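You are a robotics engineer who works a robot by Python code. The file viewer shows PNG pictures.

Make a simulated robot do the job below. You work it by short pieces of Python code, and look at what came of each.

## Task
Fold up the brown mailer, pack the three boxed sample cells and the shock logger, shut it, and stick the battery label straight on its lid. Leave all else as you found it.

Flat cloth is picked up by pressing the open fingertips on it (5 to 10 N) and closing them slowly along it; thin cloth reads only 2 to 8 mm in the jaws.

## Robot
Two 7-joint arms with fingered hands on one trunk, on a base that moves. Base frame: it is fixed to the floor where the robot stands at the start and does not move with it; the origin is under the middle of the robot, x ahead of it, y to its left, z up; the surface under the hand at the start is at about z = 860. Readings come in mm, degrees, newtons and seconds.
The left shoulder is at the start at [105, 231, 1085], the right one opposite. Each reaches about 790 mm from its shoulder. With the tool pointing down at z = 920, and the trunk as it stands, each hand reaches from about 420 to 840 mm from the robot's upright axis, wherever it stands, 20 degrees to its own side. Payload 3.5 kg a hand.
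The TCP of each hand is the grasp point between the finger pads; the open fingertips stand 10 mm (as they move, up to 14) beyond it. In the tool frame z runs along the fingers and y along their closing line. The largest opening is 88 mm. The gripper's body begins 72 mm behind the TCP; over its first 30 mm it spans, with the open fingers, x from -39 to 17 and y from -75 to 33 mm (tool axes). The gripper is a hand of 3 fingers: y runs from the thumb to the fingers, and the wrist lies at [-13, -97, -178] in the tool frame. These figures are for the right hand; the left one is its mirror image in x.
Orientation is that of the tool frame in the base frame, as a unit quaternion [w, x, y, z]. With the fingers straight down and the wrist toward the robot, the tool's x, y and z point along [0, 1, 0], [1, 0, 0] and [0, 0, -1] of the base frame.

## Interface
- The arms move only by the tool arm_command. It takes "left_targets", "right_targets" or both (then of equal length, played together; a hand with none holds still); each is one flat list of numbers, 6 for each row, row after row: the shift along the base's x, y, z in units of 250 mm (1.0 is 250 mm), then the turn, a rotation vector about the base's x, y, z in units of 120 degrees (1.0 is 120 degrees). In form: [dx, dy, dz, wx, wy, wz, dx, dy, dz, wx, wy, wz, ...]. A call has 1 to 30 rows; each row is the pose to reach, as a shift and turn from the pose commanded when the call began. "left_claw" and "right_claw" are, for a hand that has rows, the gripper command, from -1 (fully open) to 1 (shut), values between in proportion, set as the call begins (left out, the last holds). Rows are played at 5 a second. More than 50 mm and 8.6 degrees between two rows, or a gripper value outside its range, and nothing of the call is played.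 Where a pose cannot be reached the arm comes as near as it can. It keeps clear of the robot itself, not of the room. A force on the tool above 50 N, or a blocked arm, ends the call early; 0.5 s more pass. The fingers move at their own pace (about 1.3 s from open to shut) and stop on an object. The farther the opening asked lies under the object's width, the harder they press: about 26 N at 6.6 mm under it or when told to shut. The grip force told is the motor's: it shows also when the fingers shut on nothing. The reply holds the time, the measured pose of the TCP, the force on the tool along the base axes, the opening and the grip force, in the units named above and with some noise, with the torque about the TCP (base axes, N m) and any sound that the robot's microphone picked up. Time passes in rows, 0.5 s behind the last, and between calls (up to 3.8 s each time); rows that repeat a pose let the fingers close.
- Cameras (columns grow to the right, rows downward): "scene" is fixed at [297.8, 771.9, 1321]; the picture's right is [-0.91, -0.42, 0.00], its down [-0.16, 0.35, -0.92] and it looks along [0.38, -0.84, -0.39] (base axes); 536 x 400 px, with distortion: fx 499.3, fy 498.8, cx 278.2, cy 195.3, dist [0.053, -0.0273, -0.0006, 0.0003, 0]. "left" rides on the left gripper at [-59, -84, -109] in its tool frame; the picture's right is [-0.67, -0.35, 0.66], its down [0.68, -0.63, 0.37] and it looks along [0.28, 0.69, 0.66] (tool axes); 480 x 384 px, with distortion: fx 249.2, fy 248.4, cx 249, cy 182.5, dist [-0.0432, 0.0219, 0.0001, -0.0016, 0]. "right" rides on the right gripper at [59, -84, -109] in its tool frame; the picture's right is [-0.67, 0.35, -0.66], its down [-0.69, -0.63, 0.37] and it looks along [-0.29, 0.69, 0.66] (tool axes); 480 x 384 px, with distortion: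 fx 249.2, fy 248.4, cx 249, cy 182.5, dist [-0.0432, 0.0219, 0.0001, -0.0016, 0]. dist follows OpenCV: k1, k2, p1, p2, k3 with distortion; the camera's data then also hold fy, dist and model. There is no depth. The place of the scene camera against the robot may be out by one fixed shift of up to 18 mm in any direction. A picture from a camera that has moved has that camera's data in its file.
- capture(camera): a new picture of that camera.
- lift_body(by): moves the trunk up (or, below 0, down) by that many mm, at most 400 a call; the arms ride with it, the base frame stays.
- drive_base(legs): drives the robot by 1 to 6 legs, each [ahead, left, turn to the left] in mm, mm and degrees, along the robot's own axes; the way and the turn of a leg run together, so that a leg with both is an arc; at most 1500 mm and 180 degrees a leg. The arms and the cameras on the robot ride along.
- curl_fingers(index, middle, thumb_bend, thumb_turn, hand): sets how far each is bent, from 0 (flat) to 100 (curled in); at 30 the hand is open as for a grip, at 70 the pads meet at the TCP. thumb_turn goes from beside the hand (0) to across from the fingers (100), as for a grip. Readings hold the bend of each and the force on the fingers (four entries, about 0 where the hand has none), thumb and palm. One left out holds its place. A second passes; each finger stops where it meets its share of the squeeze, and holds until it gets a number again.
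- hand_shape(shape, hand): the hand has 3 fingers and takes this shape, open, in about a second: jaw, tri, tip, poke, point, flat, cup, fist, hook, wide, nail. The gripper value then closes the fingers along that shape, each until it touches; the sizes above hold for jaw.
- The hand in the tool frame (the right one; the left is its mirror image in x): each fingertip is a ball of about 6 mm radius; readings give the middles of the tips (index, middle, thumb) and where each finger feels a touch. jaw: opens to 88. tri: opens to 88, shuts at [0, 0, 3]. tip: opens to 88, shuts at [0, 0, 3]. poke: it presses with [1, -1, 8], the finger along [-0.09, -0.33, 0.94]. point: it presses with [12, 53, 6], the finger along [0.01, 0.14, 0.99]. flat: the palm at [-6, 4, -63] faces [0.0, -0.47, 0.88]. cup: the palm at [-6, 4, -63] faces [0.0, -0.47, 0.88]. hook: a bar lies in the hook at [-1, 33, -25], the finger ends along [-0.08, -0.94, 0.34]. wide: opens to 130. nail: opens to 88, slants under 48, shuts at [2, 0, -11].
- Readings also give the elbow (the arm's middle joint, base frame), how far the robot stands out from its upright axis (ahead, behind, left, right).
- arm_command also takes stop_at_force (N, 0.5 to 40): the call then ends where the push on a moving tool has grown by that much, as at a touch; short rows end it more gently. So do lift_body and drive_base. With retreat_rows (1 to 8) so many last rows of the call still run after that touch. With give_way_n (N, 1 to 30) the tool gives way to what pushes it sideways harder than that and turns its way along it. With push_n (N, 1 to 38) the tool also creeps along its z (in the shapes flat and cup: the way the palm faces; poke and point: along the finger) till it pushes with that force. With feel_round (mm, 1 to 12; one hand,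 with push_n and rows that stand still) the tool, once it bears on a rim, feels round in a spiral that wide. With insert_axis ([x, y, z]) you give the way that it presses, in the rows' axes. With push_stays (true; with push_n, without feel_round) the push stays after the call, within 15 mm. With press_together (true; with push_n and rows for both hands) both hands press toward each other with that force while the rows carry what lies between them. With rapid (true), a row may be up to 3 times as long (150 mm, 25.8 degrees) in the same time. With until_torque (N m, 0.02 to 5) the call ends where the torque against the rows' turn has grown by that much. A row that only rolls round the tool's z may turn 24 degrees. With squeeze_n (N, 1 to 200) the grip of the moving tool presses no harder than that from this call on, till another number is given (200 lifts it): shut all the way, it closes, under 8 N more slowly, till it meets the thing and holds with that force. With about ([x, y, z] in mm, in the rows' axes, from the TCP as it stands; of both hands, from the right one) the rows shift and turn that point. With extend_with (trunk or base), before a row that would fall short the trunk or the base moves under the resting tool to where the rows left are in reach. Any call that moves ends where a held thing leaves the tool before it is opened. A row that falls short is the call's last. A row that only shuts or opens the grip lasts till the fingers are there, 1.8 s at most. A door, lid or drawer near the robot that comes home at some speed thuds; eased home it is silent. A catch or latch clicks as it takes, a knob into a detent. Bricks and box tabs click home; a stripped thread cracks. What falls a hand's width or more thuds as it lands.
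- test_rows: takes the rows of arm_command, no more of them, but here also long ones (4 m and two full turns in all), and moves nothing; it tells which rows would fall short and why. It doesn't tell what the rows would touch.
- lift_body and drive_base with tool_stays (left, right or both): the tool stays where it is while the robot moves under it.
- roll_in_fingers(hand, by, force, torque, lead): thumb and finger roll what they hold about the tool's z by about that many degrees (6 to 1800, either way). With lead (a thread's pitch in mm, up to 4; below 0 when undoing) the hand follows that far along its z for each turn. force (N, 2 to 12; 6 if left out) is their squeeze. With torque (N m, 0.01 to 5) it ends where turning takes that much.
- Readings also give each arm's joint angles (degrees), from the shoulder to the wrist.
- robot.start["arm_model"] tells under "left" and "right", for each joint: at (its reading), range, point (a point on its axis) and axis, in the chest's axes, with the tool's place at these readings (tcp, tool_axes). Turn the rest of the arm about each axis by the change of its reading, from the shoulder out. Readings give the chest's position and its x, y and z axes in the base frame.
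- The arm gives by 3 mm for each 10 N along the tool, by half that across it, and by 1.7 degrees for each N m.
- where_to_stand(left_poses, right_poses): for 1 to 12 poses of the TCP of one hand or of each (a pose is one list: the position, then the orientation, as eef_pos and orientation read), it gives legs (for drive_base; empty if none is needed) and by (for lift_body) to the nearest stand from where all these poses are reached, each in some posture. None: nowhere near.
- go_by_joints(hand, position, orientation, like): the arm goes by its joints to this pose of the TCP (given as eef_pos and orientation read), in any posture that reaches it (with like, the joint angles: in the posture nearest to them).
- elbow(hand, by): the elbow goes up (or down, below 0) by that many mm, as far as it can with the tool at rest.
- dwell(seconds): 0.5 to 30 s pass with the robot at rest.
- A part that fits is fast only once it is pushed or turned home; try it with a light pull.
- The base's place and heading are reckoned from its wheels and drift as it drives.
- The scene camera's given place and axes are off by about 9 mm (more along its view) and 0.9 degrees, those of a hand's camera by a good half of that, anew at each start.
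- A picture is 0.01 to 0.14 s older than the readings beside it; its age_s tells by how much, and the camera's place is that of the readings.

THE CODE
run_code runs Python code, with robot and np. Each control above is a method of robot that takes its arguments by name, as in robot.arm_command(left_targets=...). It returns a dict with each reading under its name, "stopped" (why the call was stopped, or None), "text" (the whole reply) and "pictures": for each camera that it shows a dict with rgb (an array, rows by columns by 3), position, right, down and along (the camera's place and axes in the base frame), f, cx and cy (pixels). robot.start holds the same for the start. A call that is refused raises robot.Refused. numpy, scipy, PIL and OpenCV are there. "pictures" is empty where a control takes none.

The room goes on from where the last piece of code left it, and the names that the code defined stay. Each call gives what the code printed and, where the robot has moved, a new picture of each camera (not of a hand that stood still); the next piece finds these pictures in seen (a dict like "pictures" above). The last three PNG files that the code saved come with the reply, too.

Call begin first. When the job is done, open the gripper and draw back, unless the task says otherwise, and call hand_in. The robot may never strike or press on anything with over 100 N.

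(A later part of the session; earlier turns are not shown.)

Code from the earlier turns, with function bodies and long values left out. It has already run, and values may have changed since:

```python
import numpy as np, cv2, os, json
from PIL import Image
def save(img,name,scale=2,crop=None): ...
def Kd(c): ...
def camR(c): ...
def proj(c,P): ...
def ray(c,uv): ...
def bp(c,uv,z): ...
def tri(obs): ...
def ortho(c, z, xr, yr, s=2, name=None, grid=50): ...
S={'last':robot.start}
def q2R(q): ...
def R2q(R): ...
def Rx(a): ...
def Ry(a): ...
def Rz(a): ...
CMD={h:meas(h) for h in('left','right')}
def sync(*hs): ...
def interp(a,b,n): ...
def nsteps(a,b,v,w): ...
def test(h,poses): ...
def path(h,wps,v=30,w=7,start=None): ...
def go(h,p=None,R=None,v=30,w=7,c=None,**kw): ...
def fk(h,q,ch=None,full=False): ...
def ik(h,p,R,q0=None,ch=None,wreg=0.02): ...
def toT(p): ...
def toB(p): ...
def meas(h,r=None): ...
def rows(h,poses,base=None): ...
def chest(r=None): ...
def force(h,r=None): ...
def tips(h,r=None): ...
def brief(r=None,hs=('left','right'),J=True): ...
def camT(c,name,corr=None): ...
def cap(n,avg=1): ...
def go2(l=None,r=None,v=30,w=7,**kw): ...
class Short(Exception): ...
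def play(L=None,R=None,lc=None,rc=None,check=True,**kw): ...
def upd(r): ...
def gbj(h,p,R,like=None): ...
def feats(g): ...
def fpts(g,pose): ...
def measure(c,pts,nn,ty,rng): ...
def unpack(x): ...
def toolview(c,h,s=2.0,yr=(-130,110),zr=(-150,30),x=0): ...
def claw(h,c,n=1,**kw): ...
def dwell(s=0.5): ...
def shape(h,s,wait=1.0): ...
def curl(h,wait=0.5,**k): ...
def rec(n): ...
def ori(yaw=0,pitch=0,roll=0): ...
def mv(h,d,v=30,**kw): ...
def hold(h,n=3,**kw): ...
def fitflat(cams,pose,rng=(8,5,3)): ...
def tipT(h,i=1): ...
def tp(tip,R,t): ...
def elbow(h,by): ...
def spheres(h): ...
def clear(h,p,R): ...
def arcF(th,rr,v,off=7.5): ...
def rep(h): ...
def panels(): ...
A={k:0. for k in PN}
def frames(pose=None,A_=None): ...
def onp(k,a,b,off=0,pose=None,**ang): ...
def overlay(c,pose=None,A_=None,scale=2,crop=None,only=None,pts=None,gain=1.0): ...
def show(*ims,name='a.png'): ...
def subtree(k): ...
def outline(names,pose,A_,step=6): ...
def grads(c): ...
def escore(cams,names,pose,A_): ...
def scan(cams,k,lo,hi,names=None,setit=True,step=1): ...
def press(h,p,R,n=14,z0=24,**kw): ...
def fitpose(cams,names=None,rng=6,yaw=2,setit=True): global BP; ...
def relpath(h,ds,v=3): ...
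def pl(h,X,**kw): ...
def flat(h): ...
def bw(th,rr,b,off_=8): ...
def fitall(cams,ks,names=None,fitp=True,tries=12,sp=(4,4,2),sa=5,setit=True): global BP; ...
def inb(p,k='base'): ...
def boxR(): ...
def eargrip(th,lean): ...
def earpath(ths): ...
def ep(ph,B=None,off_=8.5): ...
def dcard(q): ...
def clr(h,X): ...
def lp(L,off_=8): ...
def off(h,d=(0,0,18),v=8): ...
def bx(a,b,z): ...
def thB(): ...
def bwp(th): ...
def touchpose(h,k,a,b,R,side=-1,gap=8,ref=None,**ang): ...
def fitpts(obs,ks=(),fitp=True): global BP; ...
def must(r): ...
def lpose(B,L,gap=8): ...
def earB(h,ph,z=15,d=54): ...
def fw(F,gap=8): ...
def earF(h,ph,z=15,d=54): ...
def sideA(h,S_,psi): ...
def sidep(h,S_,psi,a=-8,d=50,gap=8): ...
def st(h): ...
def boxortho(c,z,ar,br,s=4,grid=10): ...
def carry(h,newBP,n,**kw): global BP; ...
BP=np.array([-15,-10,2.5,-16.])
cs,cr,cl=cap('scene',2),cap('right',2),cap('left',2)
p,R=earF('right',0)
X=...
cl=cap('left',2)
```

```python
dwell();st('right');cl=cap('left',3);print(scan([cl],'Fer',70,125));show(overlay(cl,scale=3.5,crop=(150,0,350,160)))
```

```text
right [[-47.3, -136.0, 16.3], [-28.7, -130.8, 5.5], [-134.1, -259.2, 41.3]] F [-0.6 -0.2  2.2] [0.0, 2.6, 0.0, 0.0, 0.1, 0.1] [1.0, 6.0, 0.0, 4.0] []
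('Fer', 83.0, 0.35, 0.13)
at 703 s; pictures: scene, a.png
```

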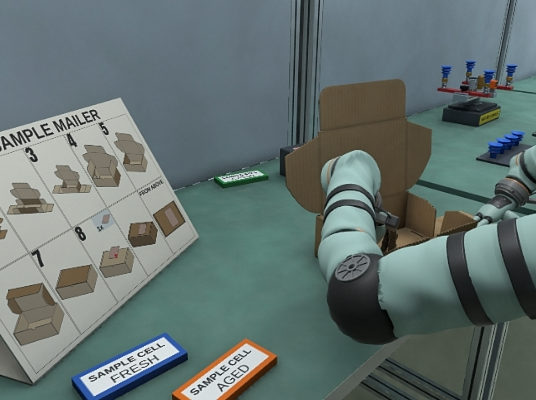

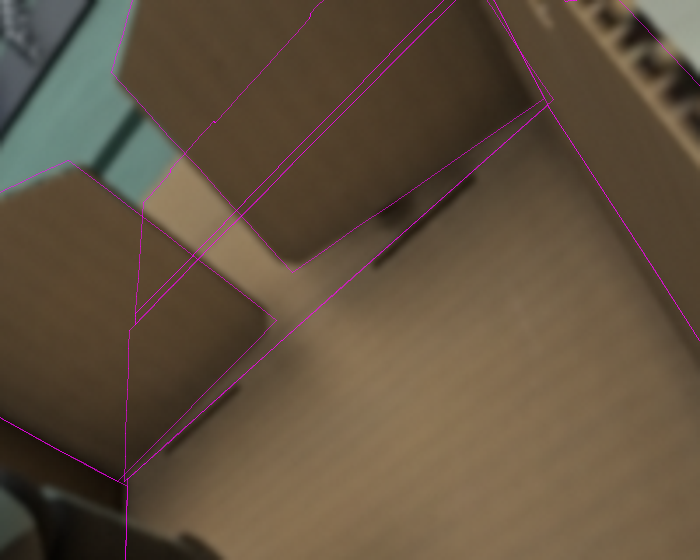

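```python
sync('right');mv('right',[0,0,13],v=4)
must(pl('right',path('right',[earF('right',f,z=28,d=50) for f in(90,100,110,117,124)],v=4,w=3),stop_at_force=3.5));dwell();st('right')
pl('right',path('right',[earF('right',f,z=28,d=50) for f in(110,95,80,65)],v=6,w=3))
pl('right',relpath('right',[boxR()@[0,-50,25],boxR()@[-10,-130,50]],20))
flat('right')
cl,cr=cap('left',2),cap('right',2);A['Fer']=85;print(fitall([cl,cr],['F','B','Fer','Ber'],sp=(1,1,.5),sa=2))
show(overlay(cl,scale=1.6),overlay(cr,scale=1.6))
```

```text
right [[-52.9, -104.7, 32.6], [-33.6, -94.1, 28.0], [-120.4, -239.7, 54.9]] F [ 2.1 -1.9 -0.7] [1.9, 0.0, 0.0, 0.0, 0.0, 0.0] [0.0, 1.0, 0.0, 4.0] []
[[9.9, 81.3, -20.6], [-8.8, 88.5, -15.9], [90.0, -39.0, -74.3]] [0.0, 0.0, 0.0, 3.0]
(array([-11.8, -15.7,   2.5, -14.8]), {'F': 86.6, 'B': 86.6, 'Fer': 87.4, 'Ber': 90.8}, np.float64(0.43))
at 717 s; pictures: scene, right, a.png
```

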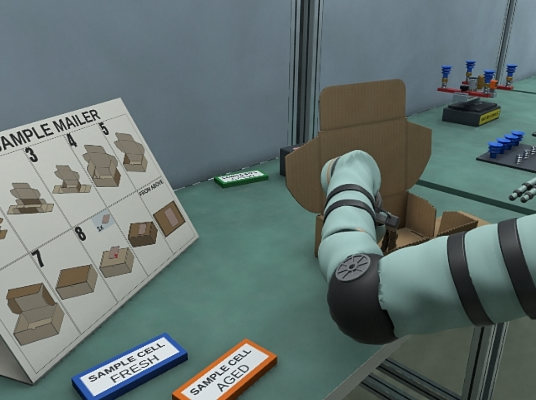

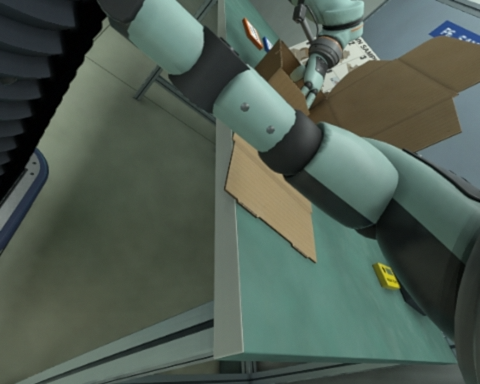

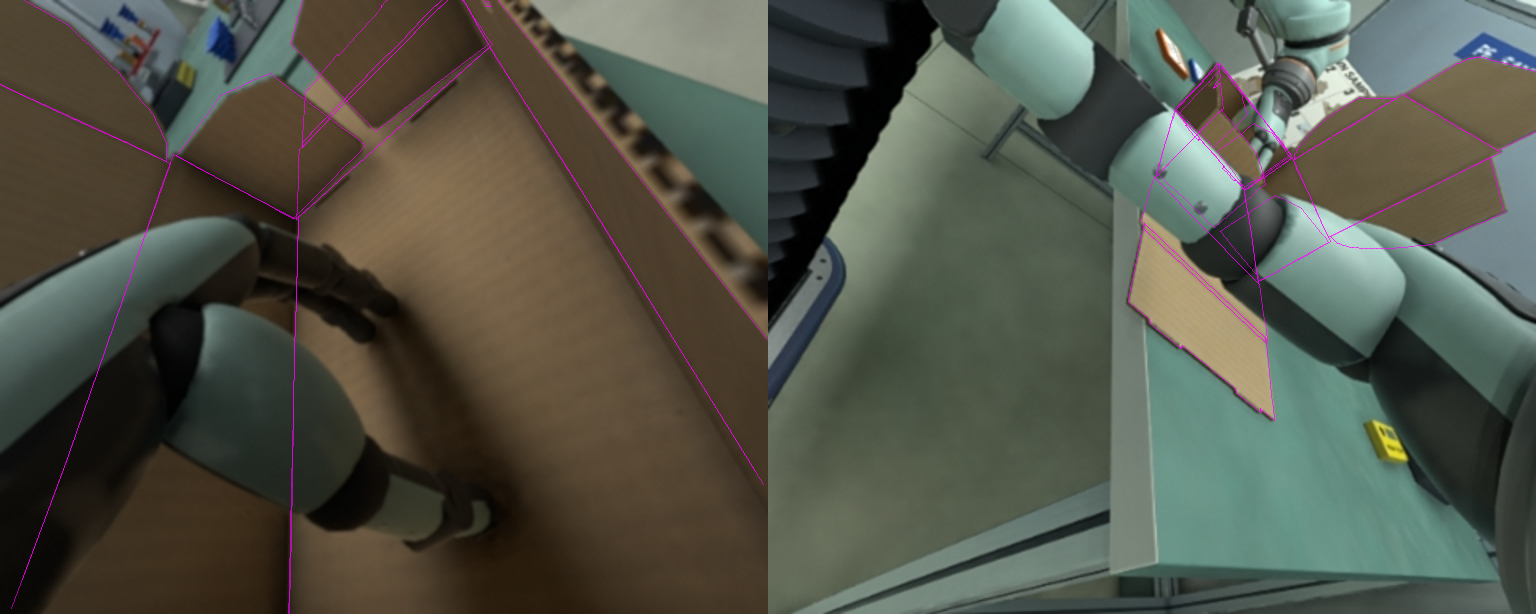

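```python
show(boxortho(cr,0,(-100,-30),(-330,-220),4))
curl('right',index=12,wait=0.7);print(S['last']['right_fingertips'])
RR=boxR()@ori(88,-16);tm=tipT('right',1)
X=path('right',[tp(bx(-95,-287,40),RR,tm),tp(bx(-88,-282,-15),RR,tm)],v=20);print(clr('right',X));pl('right',X)
r=pl('right',path('right',[tp(bx(-67.5,-280.5,-15),RR,tm)],v=4),stop_at_force=3);st('right')
must(pl('right',relpath('right',[(0,0,23),boxR()@[4,7,38]],v=4),stop_at_force=3.5));dwell();st('right')
```

```text
[[7.9, 70.6, -10.2], [-8.8, 88.5, -15.9], [90.0, -39.0, -74.3]]
('table', [135, 118, 46, 62, 74, 55, 50, 60, 43], 'card', 689)
right [[-85.6, -295.7, -27.4], [-68.4, -280.6, -17.0], [-171.8, -415.8, 4.2]] F [ 0.   0.9 -0.4] [0.0, 0.1, 0.1, 0.0, 0.0, 0.1] [11.0, 0.0, 0.0, 3.0] []
right [[-82.4, -288.9, 12.0], [-64.6, -275.1, 18.2], [-168.1, -409.3, 43.8]] F [-0.1  0.5 -0.9] [0.0, 0.3, 0.1, 0.0, 0.0, 0.0] [11.0, 1.0, 0.0, 3.0] []
at 725 s; pictures: scene, right, a.png
```

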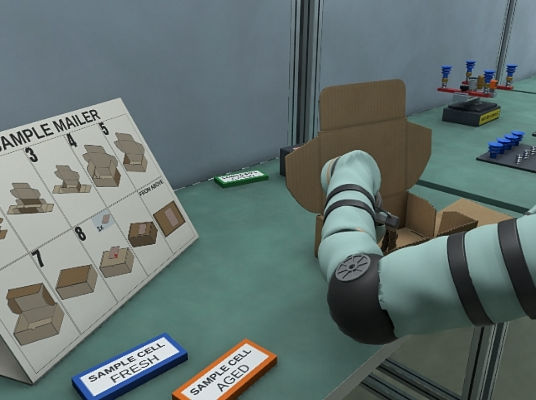

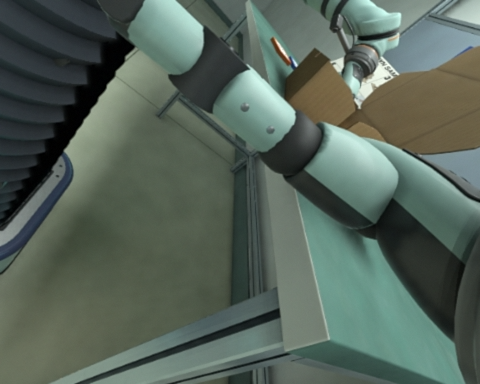

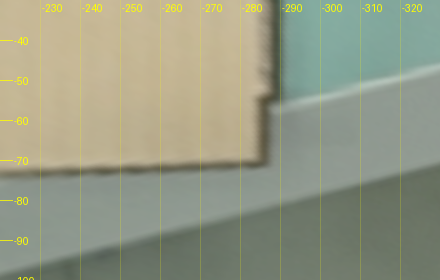

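```python
X=path('right',[sidep('right',13,8,a=-62,d=66),sidep('right',16,10,a=-40,d=60),sidep('right',20,14,a=-20,d=55)]+[sidep('right',*x) for x in[(30,22),(40,28),(50,30),(60,30)]],v=6,w=3)
must(pl('right',X,stop_at_force=3.5));dwell();st('right')
curl('right',index=0,wait=0.5)
must(pl('right',path('right',[sidep('right',*x) for x in[(70,30),(80,30),(90,30)]],v=6,w=3),stop_at_force=3.5));dwell();st('right')
cl=cap('left',2);A.update(sideA('right',90,30));show(overlay(cl,scale=2.6,crop=(60,0,360,220)))
```

```text
right [[-15.9, -182.9, 114.2], [3.3, -166.4, 130.4], [-102.0, -304.2, 141.4]] F [-0.3 -0.4  0.5] [0.0, 0.9, 0.0, 0.0, 0.0, 0.1] [11.0, 0.0, 0.0, 3.0] []
right [[-19.0, -104.2, 135.5], [10.0, -93.9, 143.2], [-103.5, -231.0, 158.2]] F [-0.1 -1.4  1.1] [0.0, 1.2, 0.1, 0.0, 0.0, 0.0] [0.0, 0.0, 0.0, 3.0] []
at 740 s; pictures: scene, right, a.png
```

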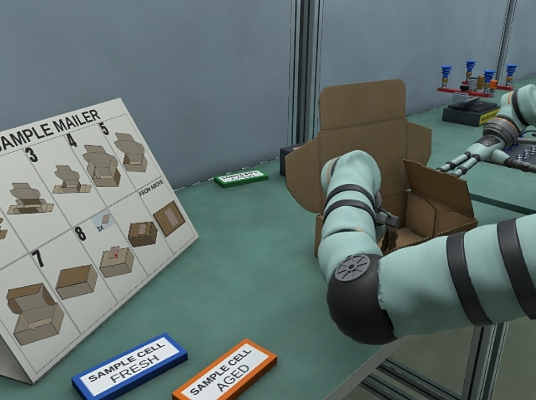

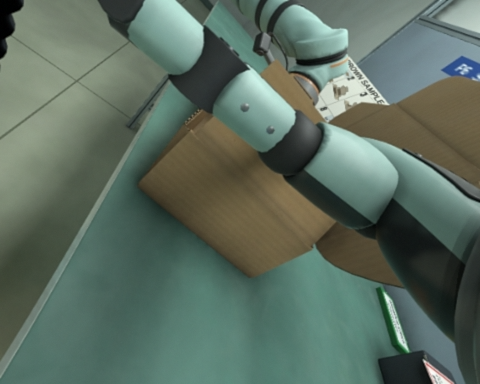

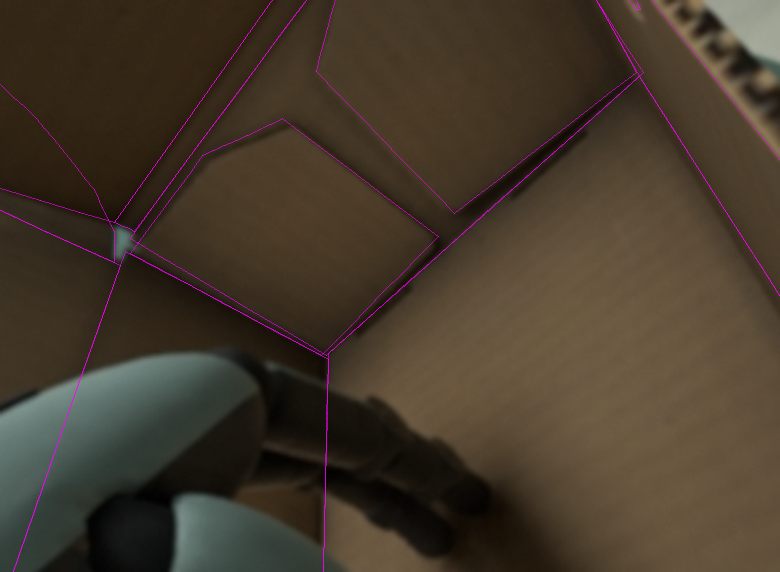

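```python
must(pl('right',path('right',[sidep('right',91,p_,a=-6,d=53) for p_ in(40,52,64,76,90)],v=6,w=3),stop_at_force=4));dwell();st('right')
must(pl('right',path('right',[sidep('right',91,p_,a=-6,d=53) for p_ in(100,110,120,130)],v=6,w=3),stop_at_force=4));dwell();st('right')
cl=cap('left',2);A.update(sideA('right',91,130));i1=overlay(cl,scale=2.4,crop=(60,0,360,220))
curl('right',thumb_bend=25,thumb_turn=100,wait=0);curl('right',thumb_bend=25,thumb_turn=100,wait=0.5);st('right')
for bend,t,pt,tgt in[(15,(-9,70.6,-1.3),10,(8,-64,53)),(30,(-9,49.4,3.3),0,(8,-66,50))]:
    must(go('right',*tp(bx(*tgt),boxR()@ori(90,pt),np.array(t)),v=5,w=3,stop_at_force=4))
    curl('right',index=bend,middle=bend,wait=0.5);st('right')
cl=cap('left',2);show(i1,overlay(cl,scale=2.4,crop=(60,0,360,220),only=[]))
```

```text
right [[-15.5, -62.2, 98.1], [1.3, -49.2, 100.2], [-99.7, -179.1, 152.6]] F [-0.3  0.3  1.8] [0.7, 0.6, 0.1, 0.0, 0.0, 0.0] [0.0, 0.0, 0.0, 3.0] []
right [[-15.5, -67.4, 61.5], [5.1, -62.7, 54.5], [-100.1, -157.5, 152.9]] F [-0.1  0.8  1.7] [0.1, 1.4, 0.1, 0.0, 0.0, 0.0] [0.0, 1.0, 0.0, 3.0] []
right [[-16.9, -66.4, 61.7], [1.6, -61.4, 52.8], [-10.8, -200.7, 88.6]] F [0.2 0.2 2.2] [0.1, 1.2, 0.0, 0.0, 0.0, 0.1] [0.0, 0.0, 29.0, 97.0] []
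right [[-9.5, -63.6, 61.5], [7.8, -60.5, 56.1], [-0.7, -186.0, 74.6]] F [-0.1  0.7  1.5] [0.1, 1.6, 0.0, 0.0, 0.1, 0.1] [12.0, 13.0, 22.0, 99.0] []
right [[-8.3, -66.0, 49.0], [8.3, -61.8, 48.5], [-1.7, -168.8, 52.9]] F [ 0.3 -0.9  1.5] [1.2, 0.0, 0.0, 0.0, 0.0, 0.0] [31.0, 27.0, 35.0, 98.0] []
at 755 s; pictures: scene, right, a.png
```

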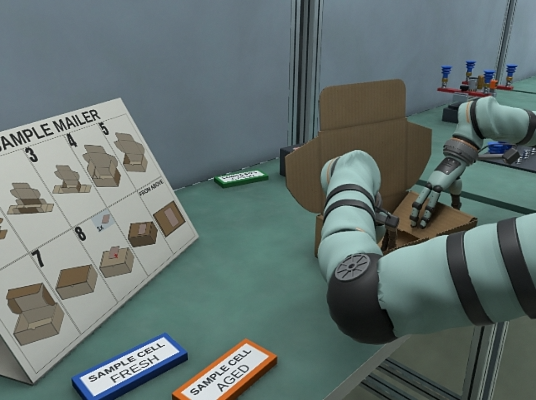

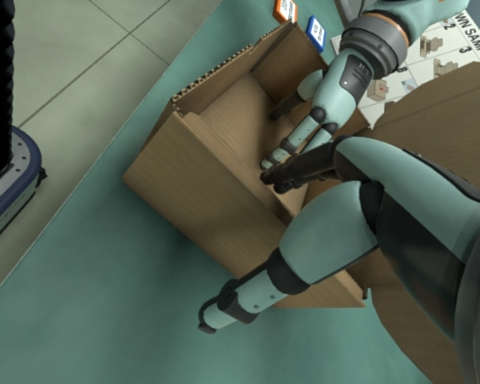

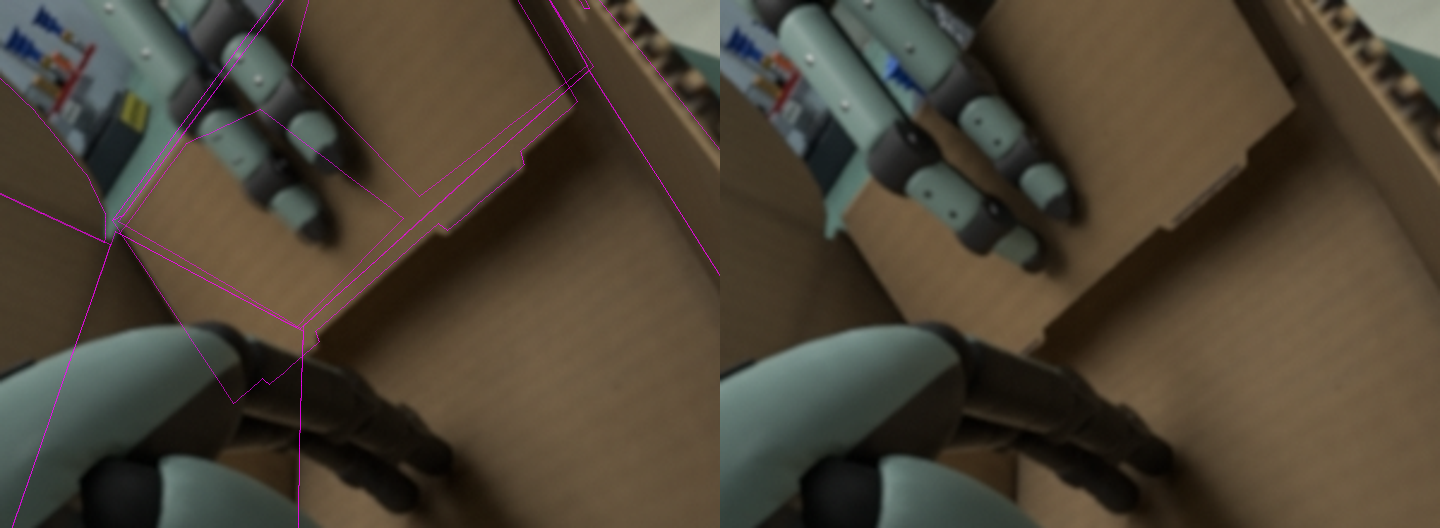

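```python
for tb in(50,63):
    curl('right',thumb_bend=tb,wait=0.5)
st('right')
for b in(38,47,54):
    curl('right',index=b,middle=b,wait=0.5)
st('right')
z=inb(tips('right')[2])[2];must(mv('right',[0,0,25-z],v=2.5,stop_at_force=6));st('right')
r=curl('right',index=100,middle=100,thumb_bend=80,wait=0);brief(r,());r=dwell(1);brief(r,());st('right')
cl=cap('left',4);show(overlay(cl,scale=2.4,crop=(60,0,360,220),only=[]),boxortho(cl,2.5,(-85,85),(-130,-60),3.1))
```

```text
right [[-7.1, -68.6, 49.7], [7.6, -68.4, 47.6], [-2.5, -129.2, 50.2]] F [0.2 2.3 0.2] [0.0, 1.7, 0.1, 0.1, 0.0, 0.0] [32.0, 33.0, 64.0, 100.0] []
right [[-6.9, -94.9, 51.1], [6.7, -90.7, 49.3], [-2.8, -129.1, 49.7]] F [-0.2  2.4  0.8] [2.7, 0.0, 0.0, 0.0, 0.0, 0.0] [58.0, 54.0, 63.0, 100.0] []
!! right off by [-1.4  3.1  3.2] 0.3
right [[-8.3, -90.9, 27.3], [5.6, -89.1, 27.6], [-3.8, -127.5, 27.7]] F [0.3 6.1 5.3] [6.2, 1.0, 0.0, 0.0, 0.0, 0.1] [55.0, 54.0, 63.0, 100.0] []
t 767.3 stopped: None
t 768.3 stopped: None
right [[-7.8, -91.9, 27.1], [8.0, -90.7, 24.3], [-3.5, -123.1, 28.8]] F [0.1 0.6 7.4] [13.4, 9.6, 0.1, 0.0, 20.1, 0.1] [54.0, 52.0, 68.0, 100.0] []
at 768 s; pictures: scene, right, a.png
```

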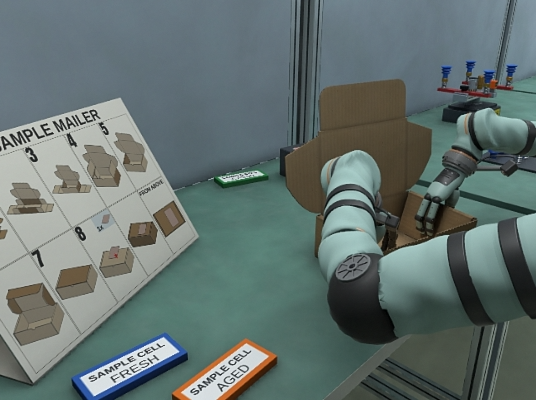

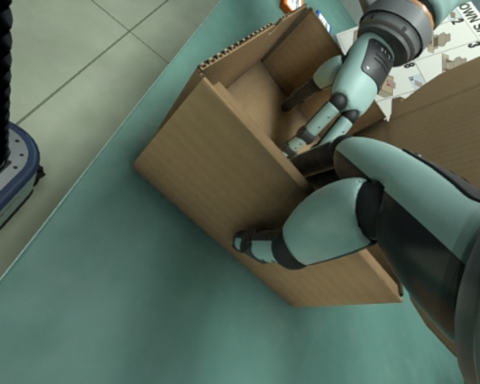

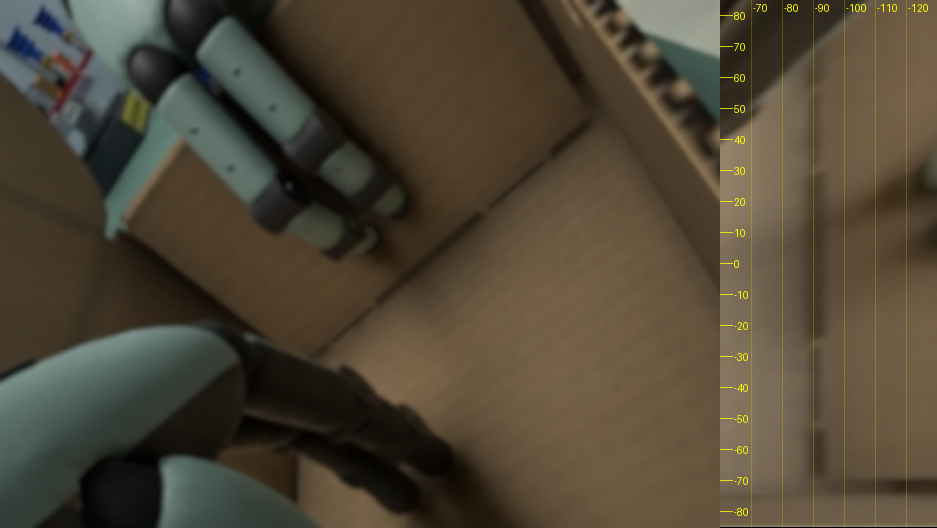

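```python
for i in range(2):
    r=mv('right',[0,0,3.5],v=1.5);brief(r,());st('right')
r=curl('right',index=100,middle=100,thumb_bend=75,wait=0);brief(r,());r=dwell(1);brief(r,());st('right')
cl=cap('left',4);show(overlay(cl,scale=2.4,crop=(60,0,360,220),only=[]),boxortho(cl,2.5,(-85,85),(-130,-60),3.1))
```

```text
t 769.1 stopped: None
right [[-8.7, -92.6, 27.1], [8.2, -91.9, 24.6], [-3.6, -123.4, 29.4]] F [1.8 0.2 0. ] [10.5, 8.0, 0.1, 0.0, 18.1, 0.0] [55.0, 53.0, 68.0, 100.0] []
t 770.0 stopped: None
right [[-8.2, -93.3, 29.4], [9.2, -92.8, 27.3], [-2.1, -122.7, 29.9]] F [-1.1 -1.7 -5.3] [9.2, 6.6, 0.0, 0.0, 17.3, 0.0] [56.0, 54.0, 68.0, 100.0] []
t 770.9 stopped: None
t 771.9 stopped: None
right [[-8.0, -93.7, 28.6], [7.7, -93.9, 28.2], [-1.2, -123.4, 30.1]] F [-0.8  0.8 -1.2] [6.0, 5.8, 0.0, 0.0, 9.6, 0.0] [53.0, 55.0, 70.0, 100.0] []
at 772 s; pictures: scene, right, a.png
```

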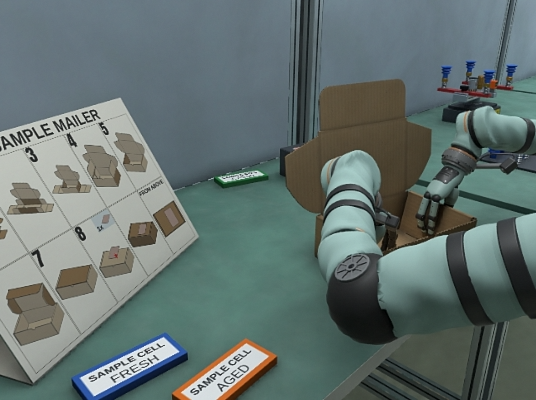

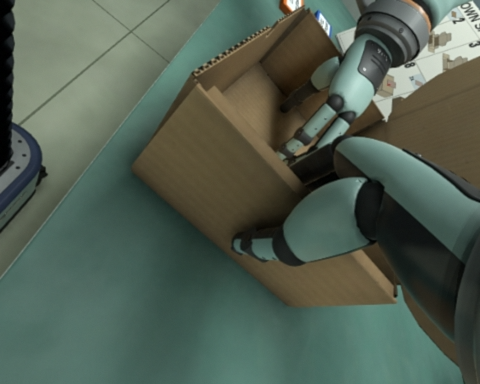

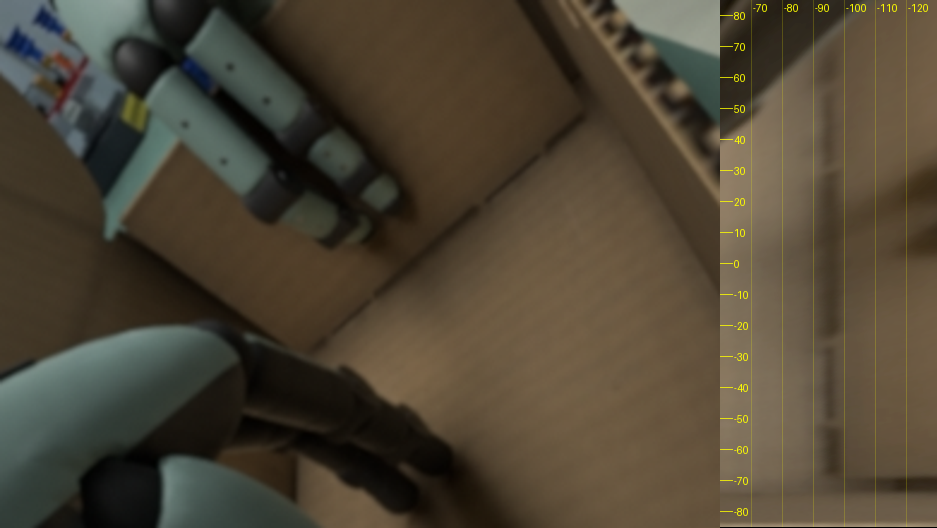

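```python
r=hold('right',1,squeeze_n=30)
curl('right',index=45,middle=45,thumb_bend=60,wait=0.5);st('right')
sync('right');z=inb(tips('right')[2])[2];mv('right',boxR()@[0,-1,22-z],v=2.5);st('right')
r=curl('right',index=100,middle=100,thumb_bend=80,wait=0);brief(r,());r=dwell(1);brief(r,());st('right')
r=mv('right',[0,0,4],v=1.5);brief(r,());st('right')
r=curl('right',index=100,middle=100,thumb_bend=80,wait=0);brief(r,());r=dwell(1);brief(r,());st('right')
cl=cap('left',4);show(overlay(cl,scale=2.4,crop=(60,0,360,220),only=[]),boxortho(cl,2.5,(-85,85),(-130,-60),3.1))
```

```text
right [[-6.9, -83.2, 27.8], [8.8, -79.1, 31.7], [-1.0, -135.5, 31.5]] F [ 0.6 -0.1  0.5] [0.5, 0.0, 0.1, 0.1, 0.0, 0.0] [45.0, 44.0, 59.0, 100.0] []
right [[-8.2, -82.8, 18.1], [6.6, -83.4, 18.6], [-2.6, -136.7, 20.5]] F [-0.2 -0.2  0.6] [0.2, 0.3, 0.1, 0.0, 0.0, 0.1] [44.0, 45.0, 59.0, 100.0] []
t 776.4 stopped: None
t 777.4 stopped: None
right [[-7.4, -97.4, 20.0], [8.5, -95.4, 19.7], [-1.8, -122.9, 22.9]] F [ 0.7 -5.3  0.9] [7.8, 4.8, 0.0, 0.1, 18.9, 0.0] [55.0, 54.0, 72.0, 100.0] []
!! right off by [-2.5 -0.4 -4.4] 0.2
t 778.4 stopped: None
right [[-9.6, -97.2, 20.1], [6.4, -96.1, 19.9], [-3.4, -121.0, 22.9]] F [-0.1 -5.6 -5.2] [7.1, 3.7, 0.0, 0.0, 16.7, 0.0] [55.0, 55.0, 73.0, 100.0] []
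t 779.3 stopped: None
t 780.3 stopped: None
right [[-7.1, -96.9, 21.0], [8.2, -97.5, 20.2], [-3.0, -122.2, 25.9]] F [-1.4 -1.7 -5.3] [5.4, 5.9, 0.1, 0.0, 13.8, 0.0] [55.0, 56.0, 66.0, 100.0] []
at 780 s; pictures: scene, right, a.png
```

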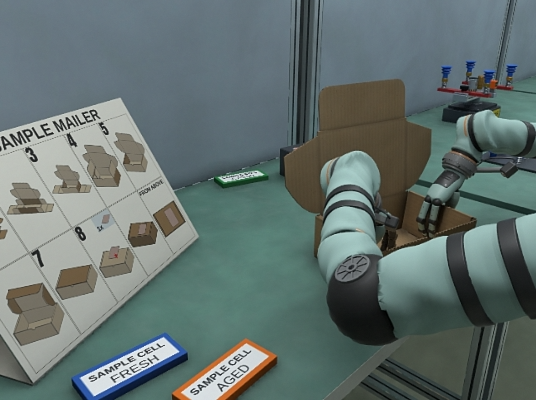

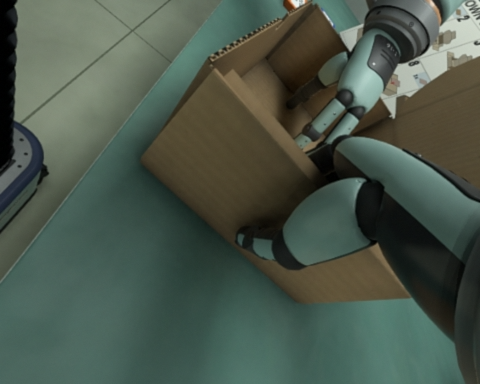

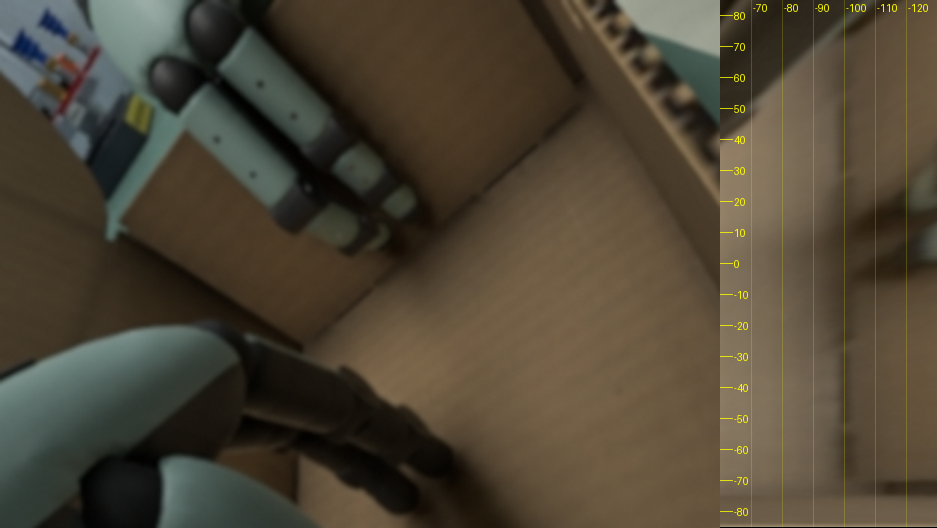

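```python
curl('right',index=45,middle=45,thumb_bend=58,wait=0.3)
shape('right','jaw',1);sync('right')
cl,cr=cap('left',3),cap('right',3);A.update(sideA('right',88,168),Fer=90,Ber=90)
print(fitall([cl,cr],['Sr','Ir'],names=['base','F','B','Sr','Pr','Ir','Sl','Il'],sp=(1.5,1.5,.5),sa=2))
i1=overlay(cr,scale=1.5)
go('right',bx(0,-114,24),boxR()@ori(90,0),v=4);
r=claw('right',1,10,squeeze_n=200);brief(r,('right',));r=dwell(1);brief(r,());st('right')
cl=cap('left',4);show(i1,boxortho(cl,2.5,(-85,85),(-130,-60),3.1))
```

```text
Traceback (most recent call last):
  File "code98", line 2, in <module>
    curl('right',index=45,middle=45,thumb_bend=58,wait=0.3)
    ~~~~^^^^^^^^^^^^^^^^^^^^^^^^^^^^^^^^^^^^^^^^^^^^^^^^^^^
  File "code19", line 7, in curl
    return dwell(wait) if wait else r
           ~~~~~^^^^^^
  File "code19", line 2, in dwell
    def dwell(s=0.5): return upd(robot.dwell(seconds=s))
                                 ~~~~~~~~~~~^^^^^^^^^^^
Refused: 0.3 is not a number from 0.5 to 30
at 781 s; pictures: scene, right
```

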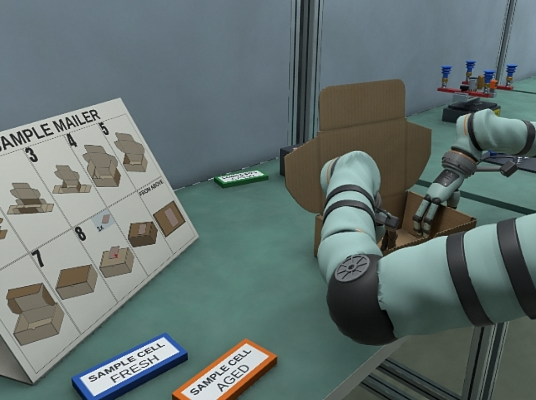

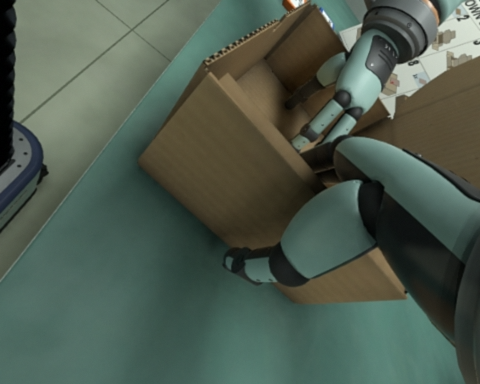

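```python
shape('right','jaw',1);sync('right')
cl,cr=cap('left',3),cap('right',3);A.update(sideA('right',88,168),Fer=90,Ber=90)
print(fitall([cl,cr],['Sr','Ir'],names=['base','F','B','Sr','Pr','Ir','Sl','Il'],sp=(1.5,1.5,.5),sa=2))
i1=overlay(cr,scale=1.5)
go('right',bx(0,-114,24),boxR()@ori(90,0),v=4);
r=claw('right',1,10,squeeze_n=200);brief(r,('right',));r=dwell(1);brief(r,());st('right')
cl=cap('left',4);show(i1,boxortho(cl,2.5,(-85,85),(-130,-60),3.1))
```

```text
(array([-10.1, -14.8,   2.5, -15.1]), {'Sr': 90.1, 'Ir': 87.7}, np.float64(0.45))
STOPPED stopped in row 2 (right hand): the held thing left the tool; the commanded pose is now the measured one
t 786.2 stopped: stopped in row 2 (right hand): the held thing left the tool; the commanded pose is now the measured one
  left [-4.5 21.5 12. ] F [ 0.4  0.7 16.4] open 68.8 ff [2.2, 5.2, 0.0, 0.0, 9.4, 0.1] J [58, 33, -49, 89, 101, -77, -12]
  right [ -43.7 -126.4   28.5] F [-0.1 -0.   0.3] open 81.9 ff [0.0, 0.0, 0.1, 0.0, 0.1, 0.0] J [45, 52, -40, 109, 101, -78, -2]
  >> stopped in row 2 (right hand): the held thing left the tool; the commanded pose is now the measured one
Traceback (most recent call last):
  File "code99", line 6, in <module>
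    go('right',bx(0,-114,24),boxR()@ori(90,0),v=4);
    ~~^^^^^^^^^^^^^^^^^^^^^^^^^^^^^^^^^^^^^^^^^^^^
  File "code4", line 35, in go
    return play(L=X,lc=c,**kw) if h=='left' else play(R=X,rc=c,**kw)
                                                 ~~~~^^^^^^^^^^^^^^^
  File "code11", line 31, in play
    if 'stop_at_force' not in kw: brief(r);raise Short('stopped')
                                           ^^^^^^^^^^^^^^^^^^^^^^
Short: stopped
at 786 s; pictures: scene, right
```

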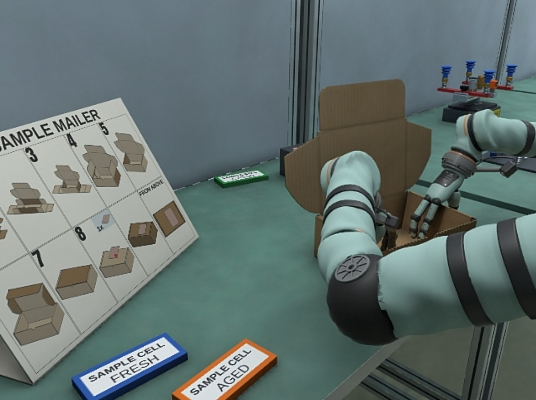

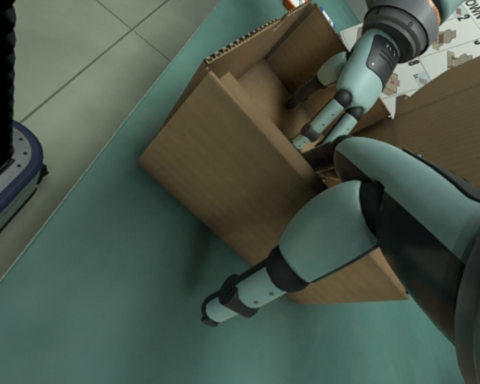

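```python
go('right',bx(0,-114,24),boxR()@ori(90,0),v=4);
r=claw('right',1,10,squeeze_n=200);brief(r,('right',));r=dwell(1);brief(r,());st('right')
cl=cap('left',4);show(i1,boxortho(cl,2.5,(-85,85),(-130,-60),3.1))
```

```text
t 795.0 stopped: None
  right [ -39.9 -127.4   26.2] F [-2.2 -6.5  4.8] open 5.7 ff [1.0, 17.5, 0.0, 0.1, 26.0, 0.0] J [46, 52, -40, 108, 101, -78, -3]
t 796.0 stopped: None
right [[-3.3, -102.5, 23.2], [10.4, -104.7, 20.0], [0.5, -120.8, 23.0]] F [ 0.8 -6.7  4.7] [0.5, 18.2, 0.0, 0.0, 26.2, 0.1] [64.0, 63.0, 70.0, 100.0] []
at 796 s; pictures: scene, right, a.png
```

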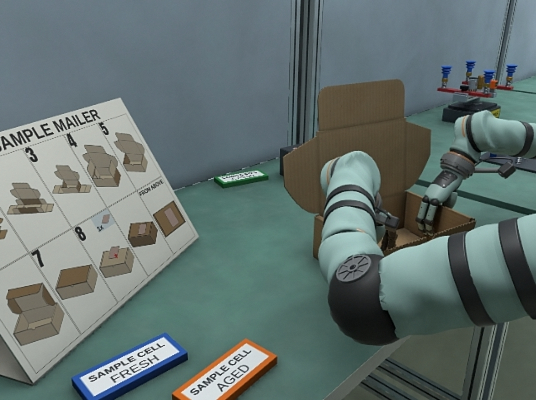

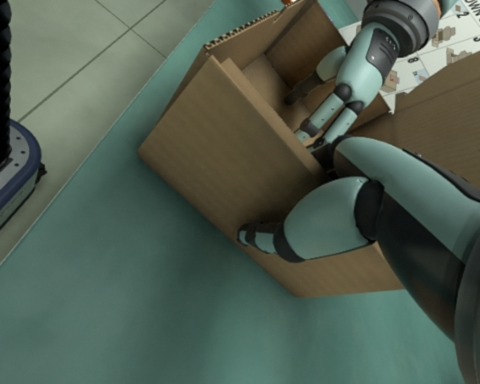

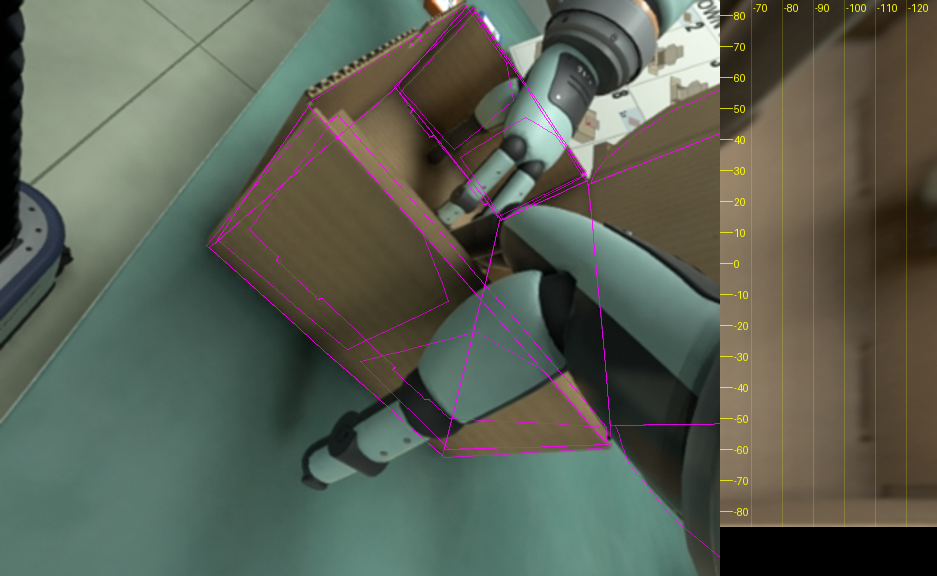

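```python
r=claw('right',-0.3,8);brief(r,());r=dwell(1);brief(r,());st('right')
cl=cap('left',4);show(overlay(cl,scale=2.4,crop=(60,0,360,220),only=[]),boxortho(cl,2.5,(-85,85),(-130,-60),3.1))
```

```text
!! right off by [-0.3 -4.1  2.9] 0.8
t 800.2 stopped: None
  >> heard: click, click
t 801.2 stopped: None
right [[-5.0, -83.0, 22.3], [9.3, -82.6, 24.1], [1.2, -152.6, 23.6]] F [ 0.5 -0.9  1.1] [0.0, 0.1, 0.0, 0.0, 0.1, 0.0] [43.0, 44.0, 46.0, 99.0] []
at 801 s; pictures: scene, right, a.png
```

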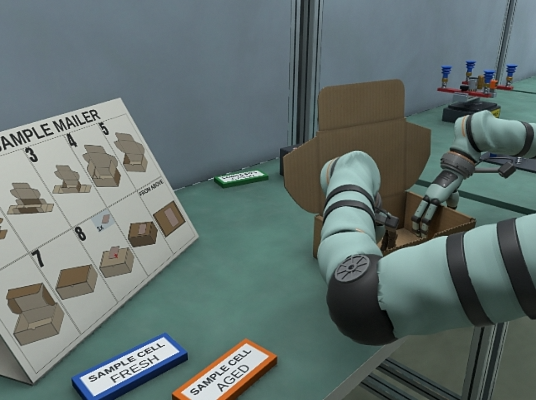

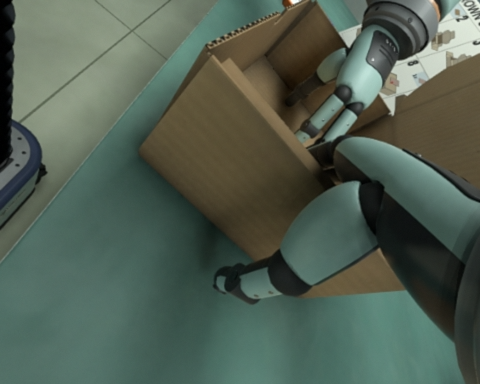

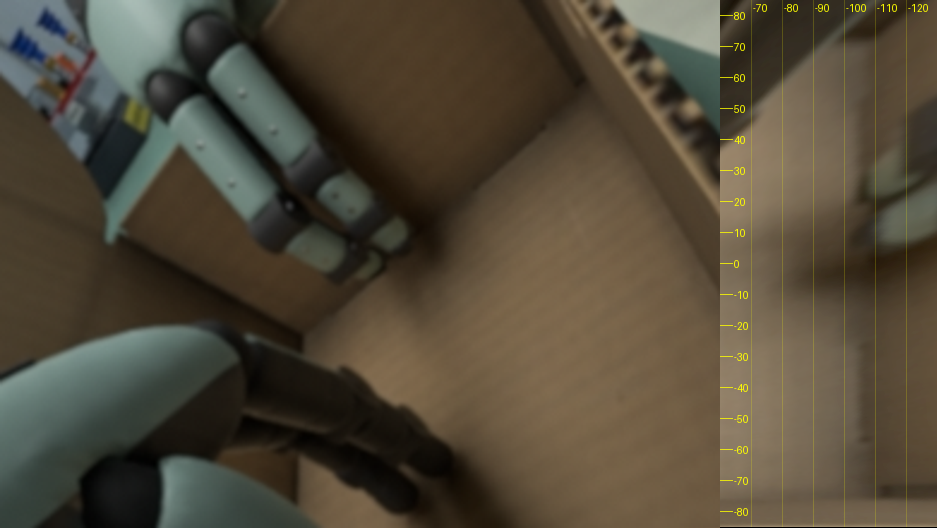

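```python
A.update(sideA('right',90,180));BP=BP+np.r_[boxR()@[0,3,0],0]
off('left',(0,0,25));go('left',bx(0,40,120),boxR()@ori(-85,0),c=-0.5)
sync('right');go('right',bx(0,-115,52),boxR()@ori(90,0),v=8)
go('left',bx(0,115,120),boxR()@ori(-90,0));must(go('left',bx(0,115,52),v=10,stop_at_force=4))
r=play(L=[CMD['left']]*10,R=[CMD['right']]*10,lc=1,rc=1,squeeze_n=10,check=False);st('left');st('right')
def carry2(newBP,n,dz=0,**kw):
    global BP
    o0=np.r_[BP[:2],0];X={'left':[],'right':[]}
    for t in np.linspace(0,1,n+1)[1:]:
        b=BP+(np.array(newBP)-BP)*t;Rr=Rz(b[3]-BP[3])
        for h in X: X[h].append((np.r_[b[:2],dz*t]+Rr@(CMD[h][0]-o0),Rr@CMD[h][1]))
    r=play(L=X['left'],R=X['right'],**kw);BP=np.array(newBP,float);return r
must(carry2([15,-5,2.5,0],14,stop_at_force=8));st('left');st('right')
r=play(L=[CMD['left']]*7,R=[CMD['right']]*7,lc=-0.5,rc=-0.5,check=False)
off('left',(0,0,75),15);off('right',(0,0,75),15)
go2(([-20,300,170],ori(-40,0)),([-10,-230,170],ori(50,0)),lc=-1,rc=-1)
cs,cr,cl=cap('scene',2),cap('right',2),cap('left',2)
print(fitall([cs,cr,cl],['F','B','Lid'],sp=(2,2,1),sa=2))
show(overlay(cl,scale=1.6),overlay(cr,scale=1.6))
```

```text
left [[-8.0, 105.7, 46.6], [7.5, 106.8, 46.7], [-2.0, 123.6, 47.8]] F [-0.1 -1.3 -0.6] [6.1, 4.3, 0.0, 0.0, 9.1, 0.0] [68.0, 67.0, 68.0, 100.0] []
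right [[-7.0, -107.9, 46.0], [6.8, -107.2, 47.0], [-2.3, -125.2, 46.9]] F [0.7 0.7 0.3] [6.3, 3.2, 0.0, 0.0, 8.2, 0.0] [70.0, 70.0, 63.0, 100.0] []
left [[-8.4, 106.4, 46.4], [6.3, 107.8, 46.4], [-2.1, 125.7, 46.9]] F [ 0.1 -2.3  0.6] [6.7, 4.4, 0.0, 0.1, 8.9, 0.0] [68.0, 68.0, 68.0, 100.0] []
right [[-7.4, -107.1, 46.6], [6.4, -106.4, 47.6], [-2.8, -124.4, 47.6]] F [0.2 2.4 1.9] [6.8, 3.6, 0.0, 0.1, 8.6, 0.1] [70.0, 70.0, 63.0, 100.0] []
(array([12.8, -3.3,  2.5, -0.2]), {'F': 87.6, 'B': 85.8, 'Lid': -2.6}, np.float64(0.69))
at 826 s; pictures: scene, right, left, a.png
```

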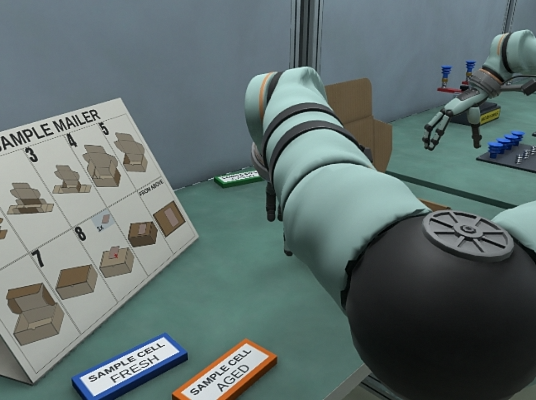

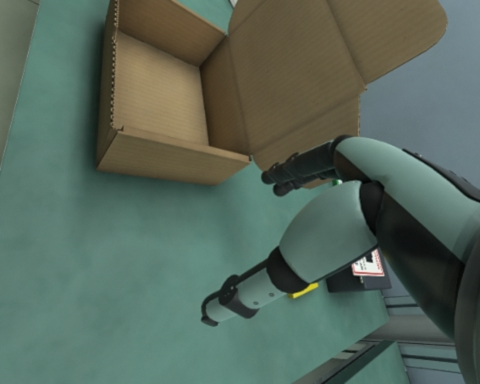

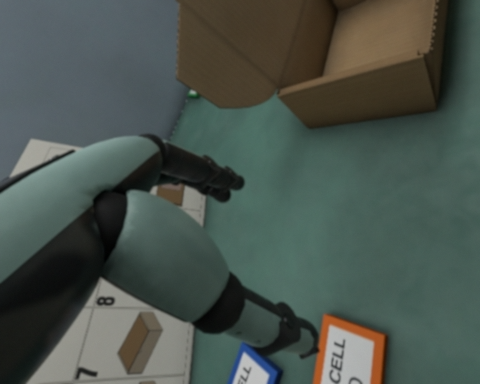

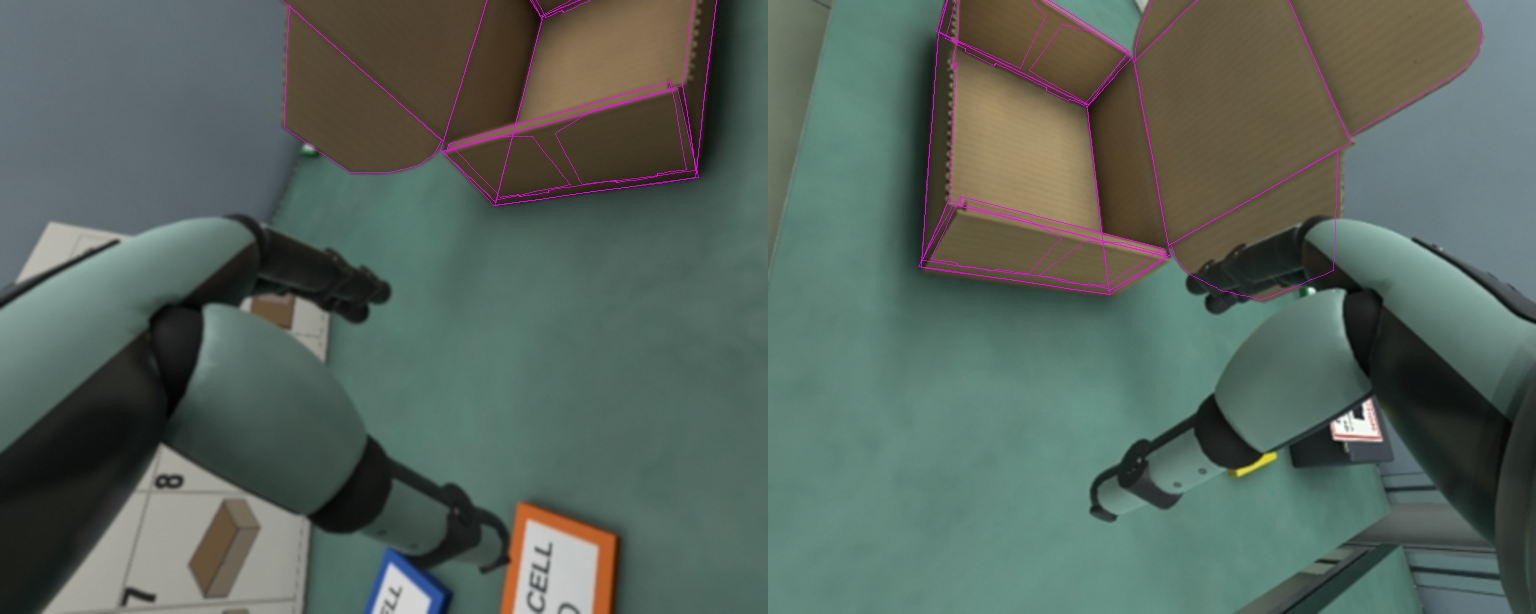

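```python
go2(([20,490,130],ori(0,8)),([150,-330,150],ori(0,5)));dwell()
L1,R1=cap('left',3),cap('right',3)
ortho(L1,15,(-20,220),(300,560),2.6,'t1.png',grid=20);ortho(R1,15,(180,560),(-350,-40),2.2,'t2.png',grid=20)
show(np.array(Image.open('t1.png')),np.array(Image.open('t2.png')));os.remove('t1.png');os.remove('t2.png')
```

```text
!! left off by [ 1.9 -0.2 -3.7] 0.2
at 832 s; pictures: scene, right, left, a.png
```

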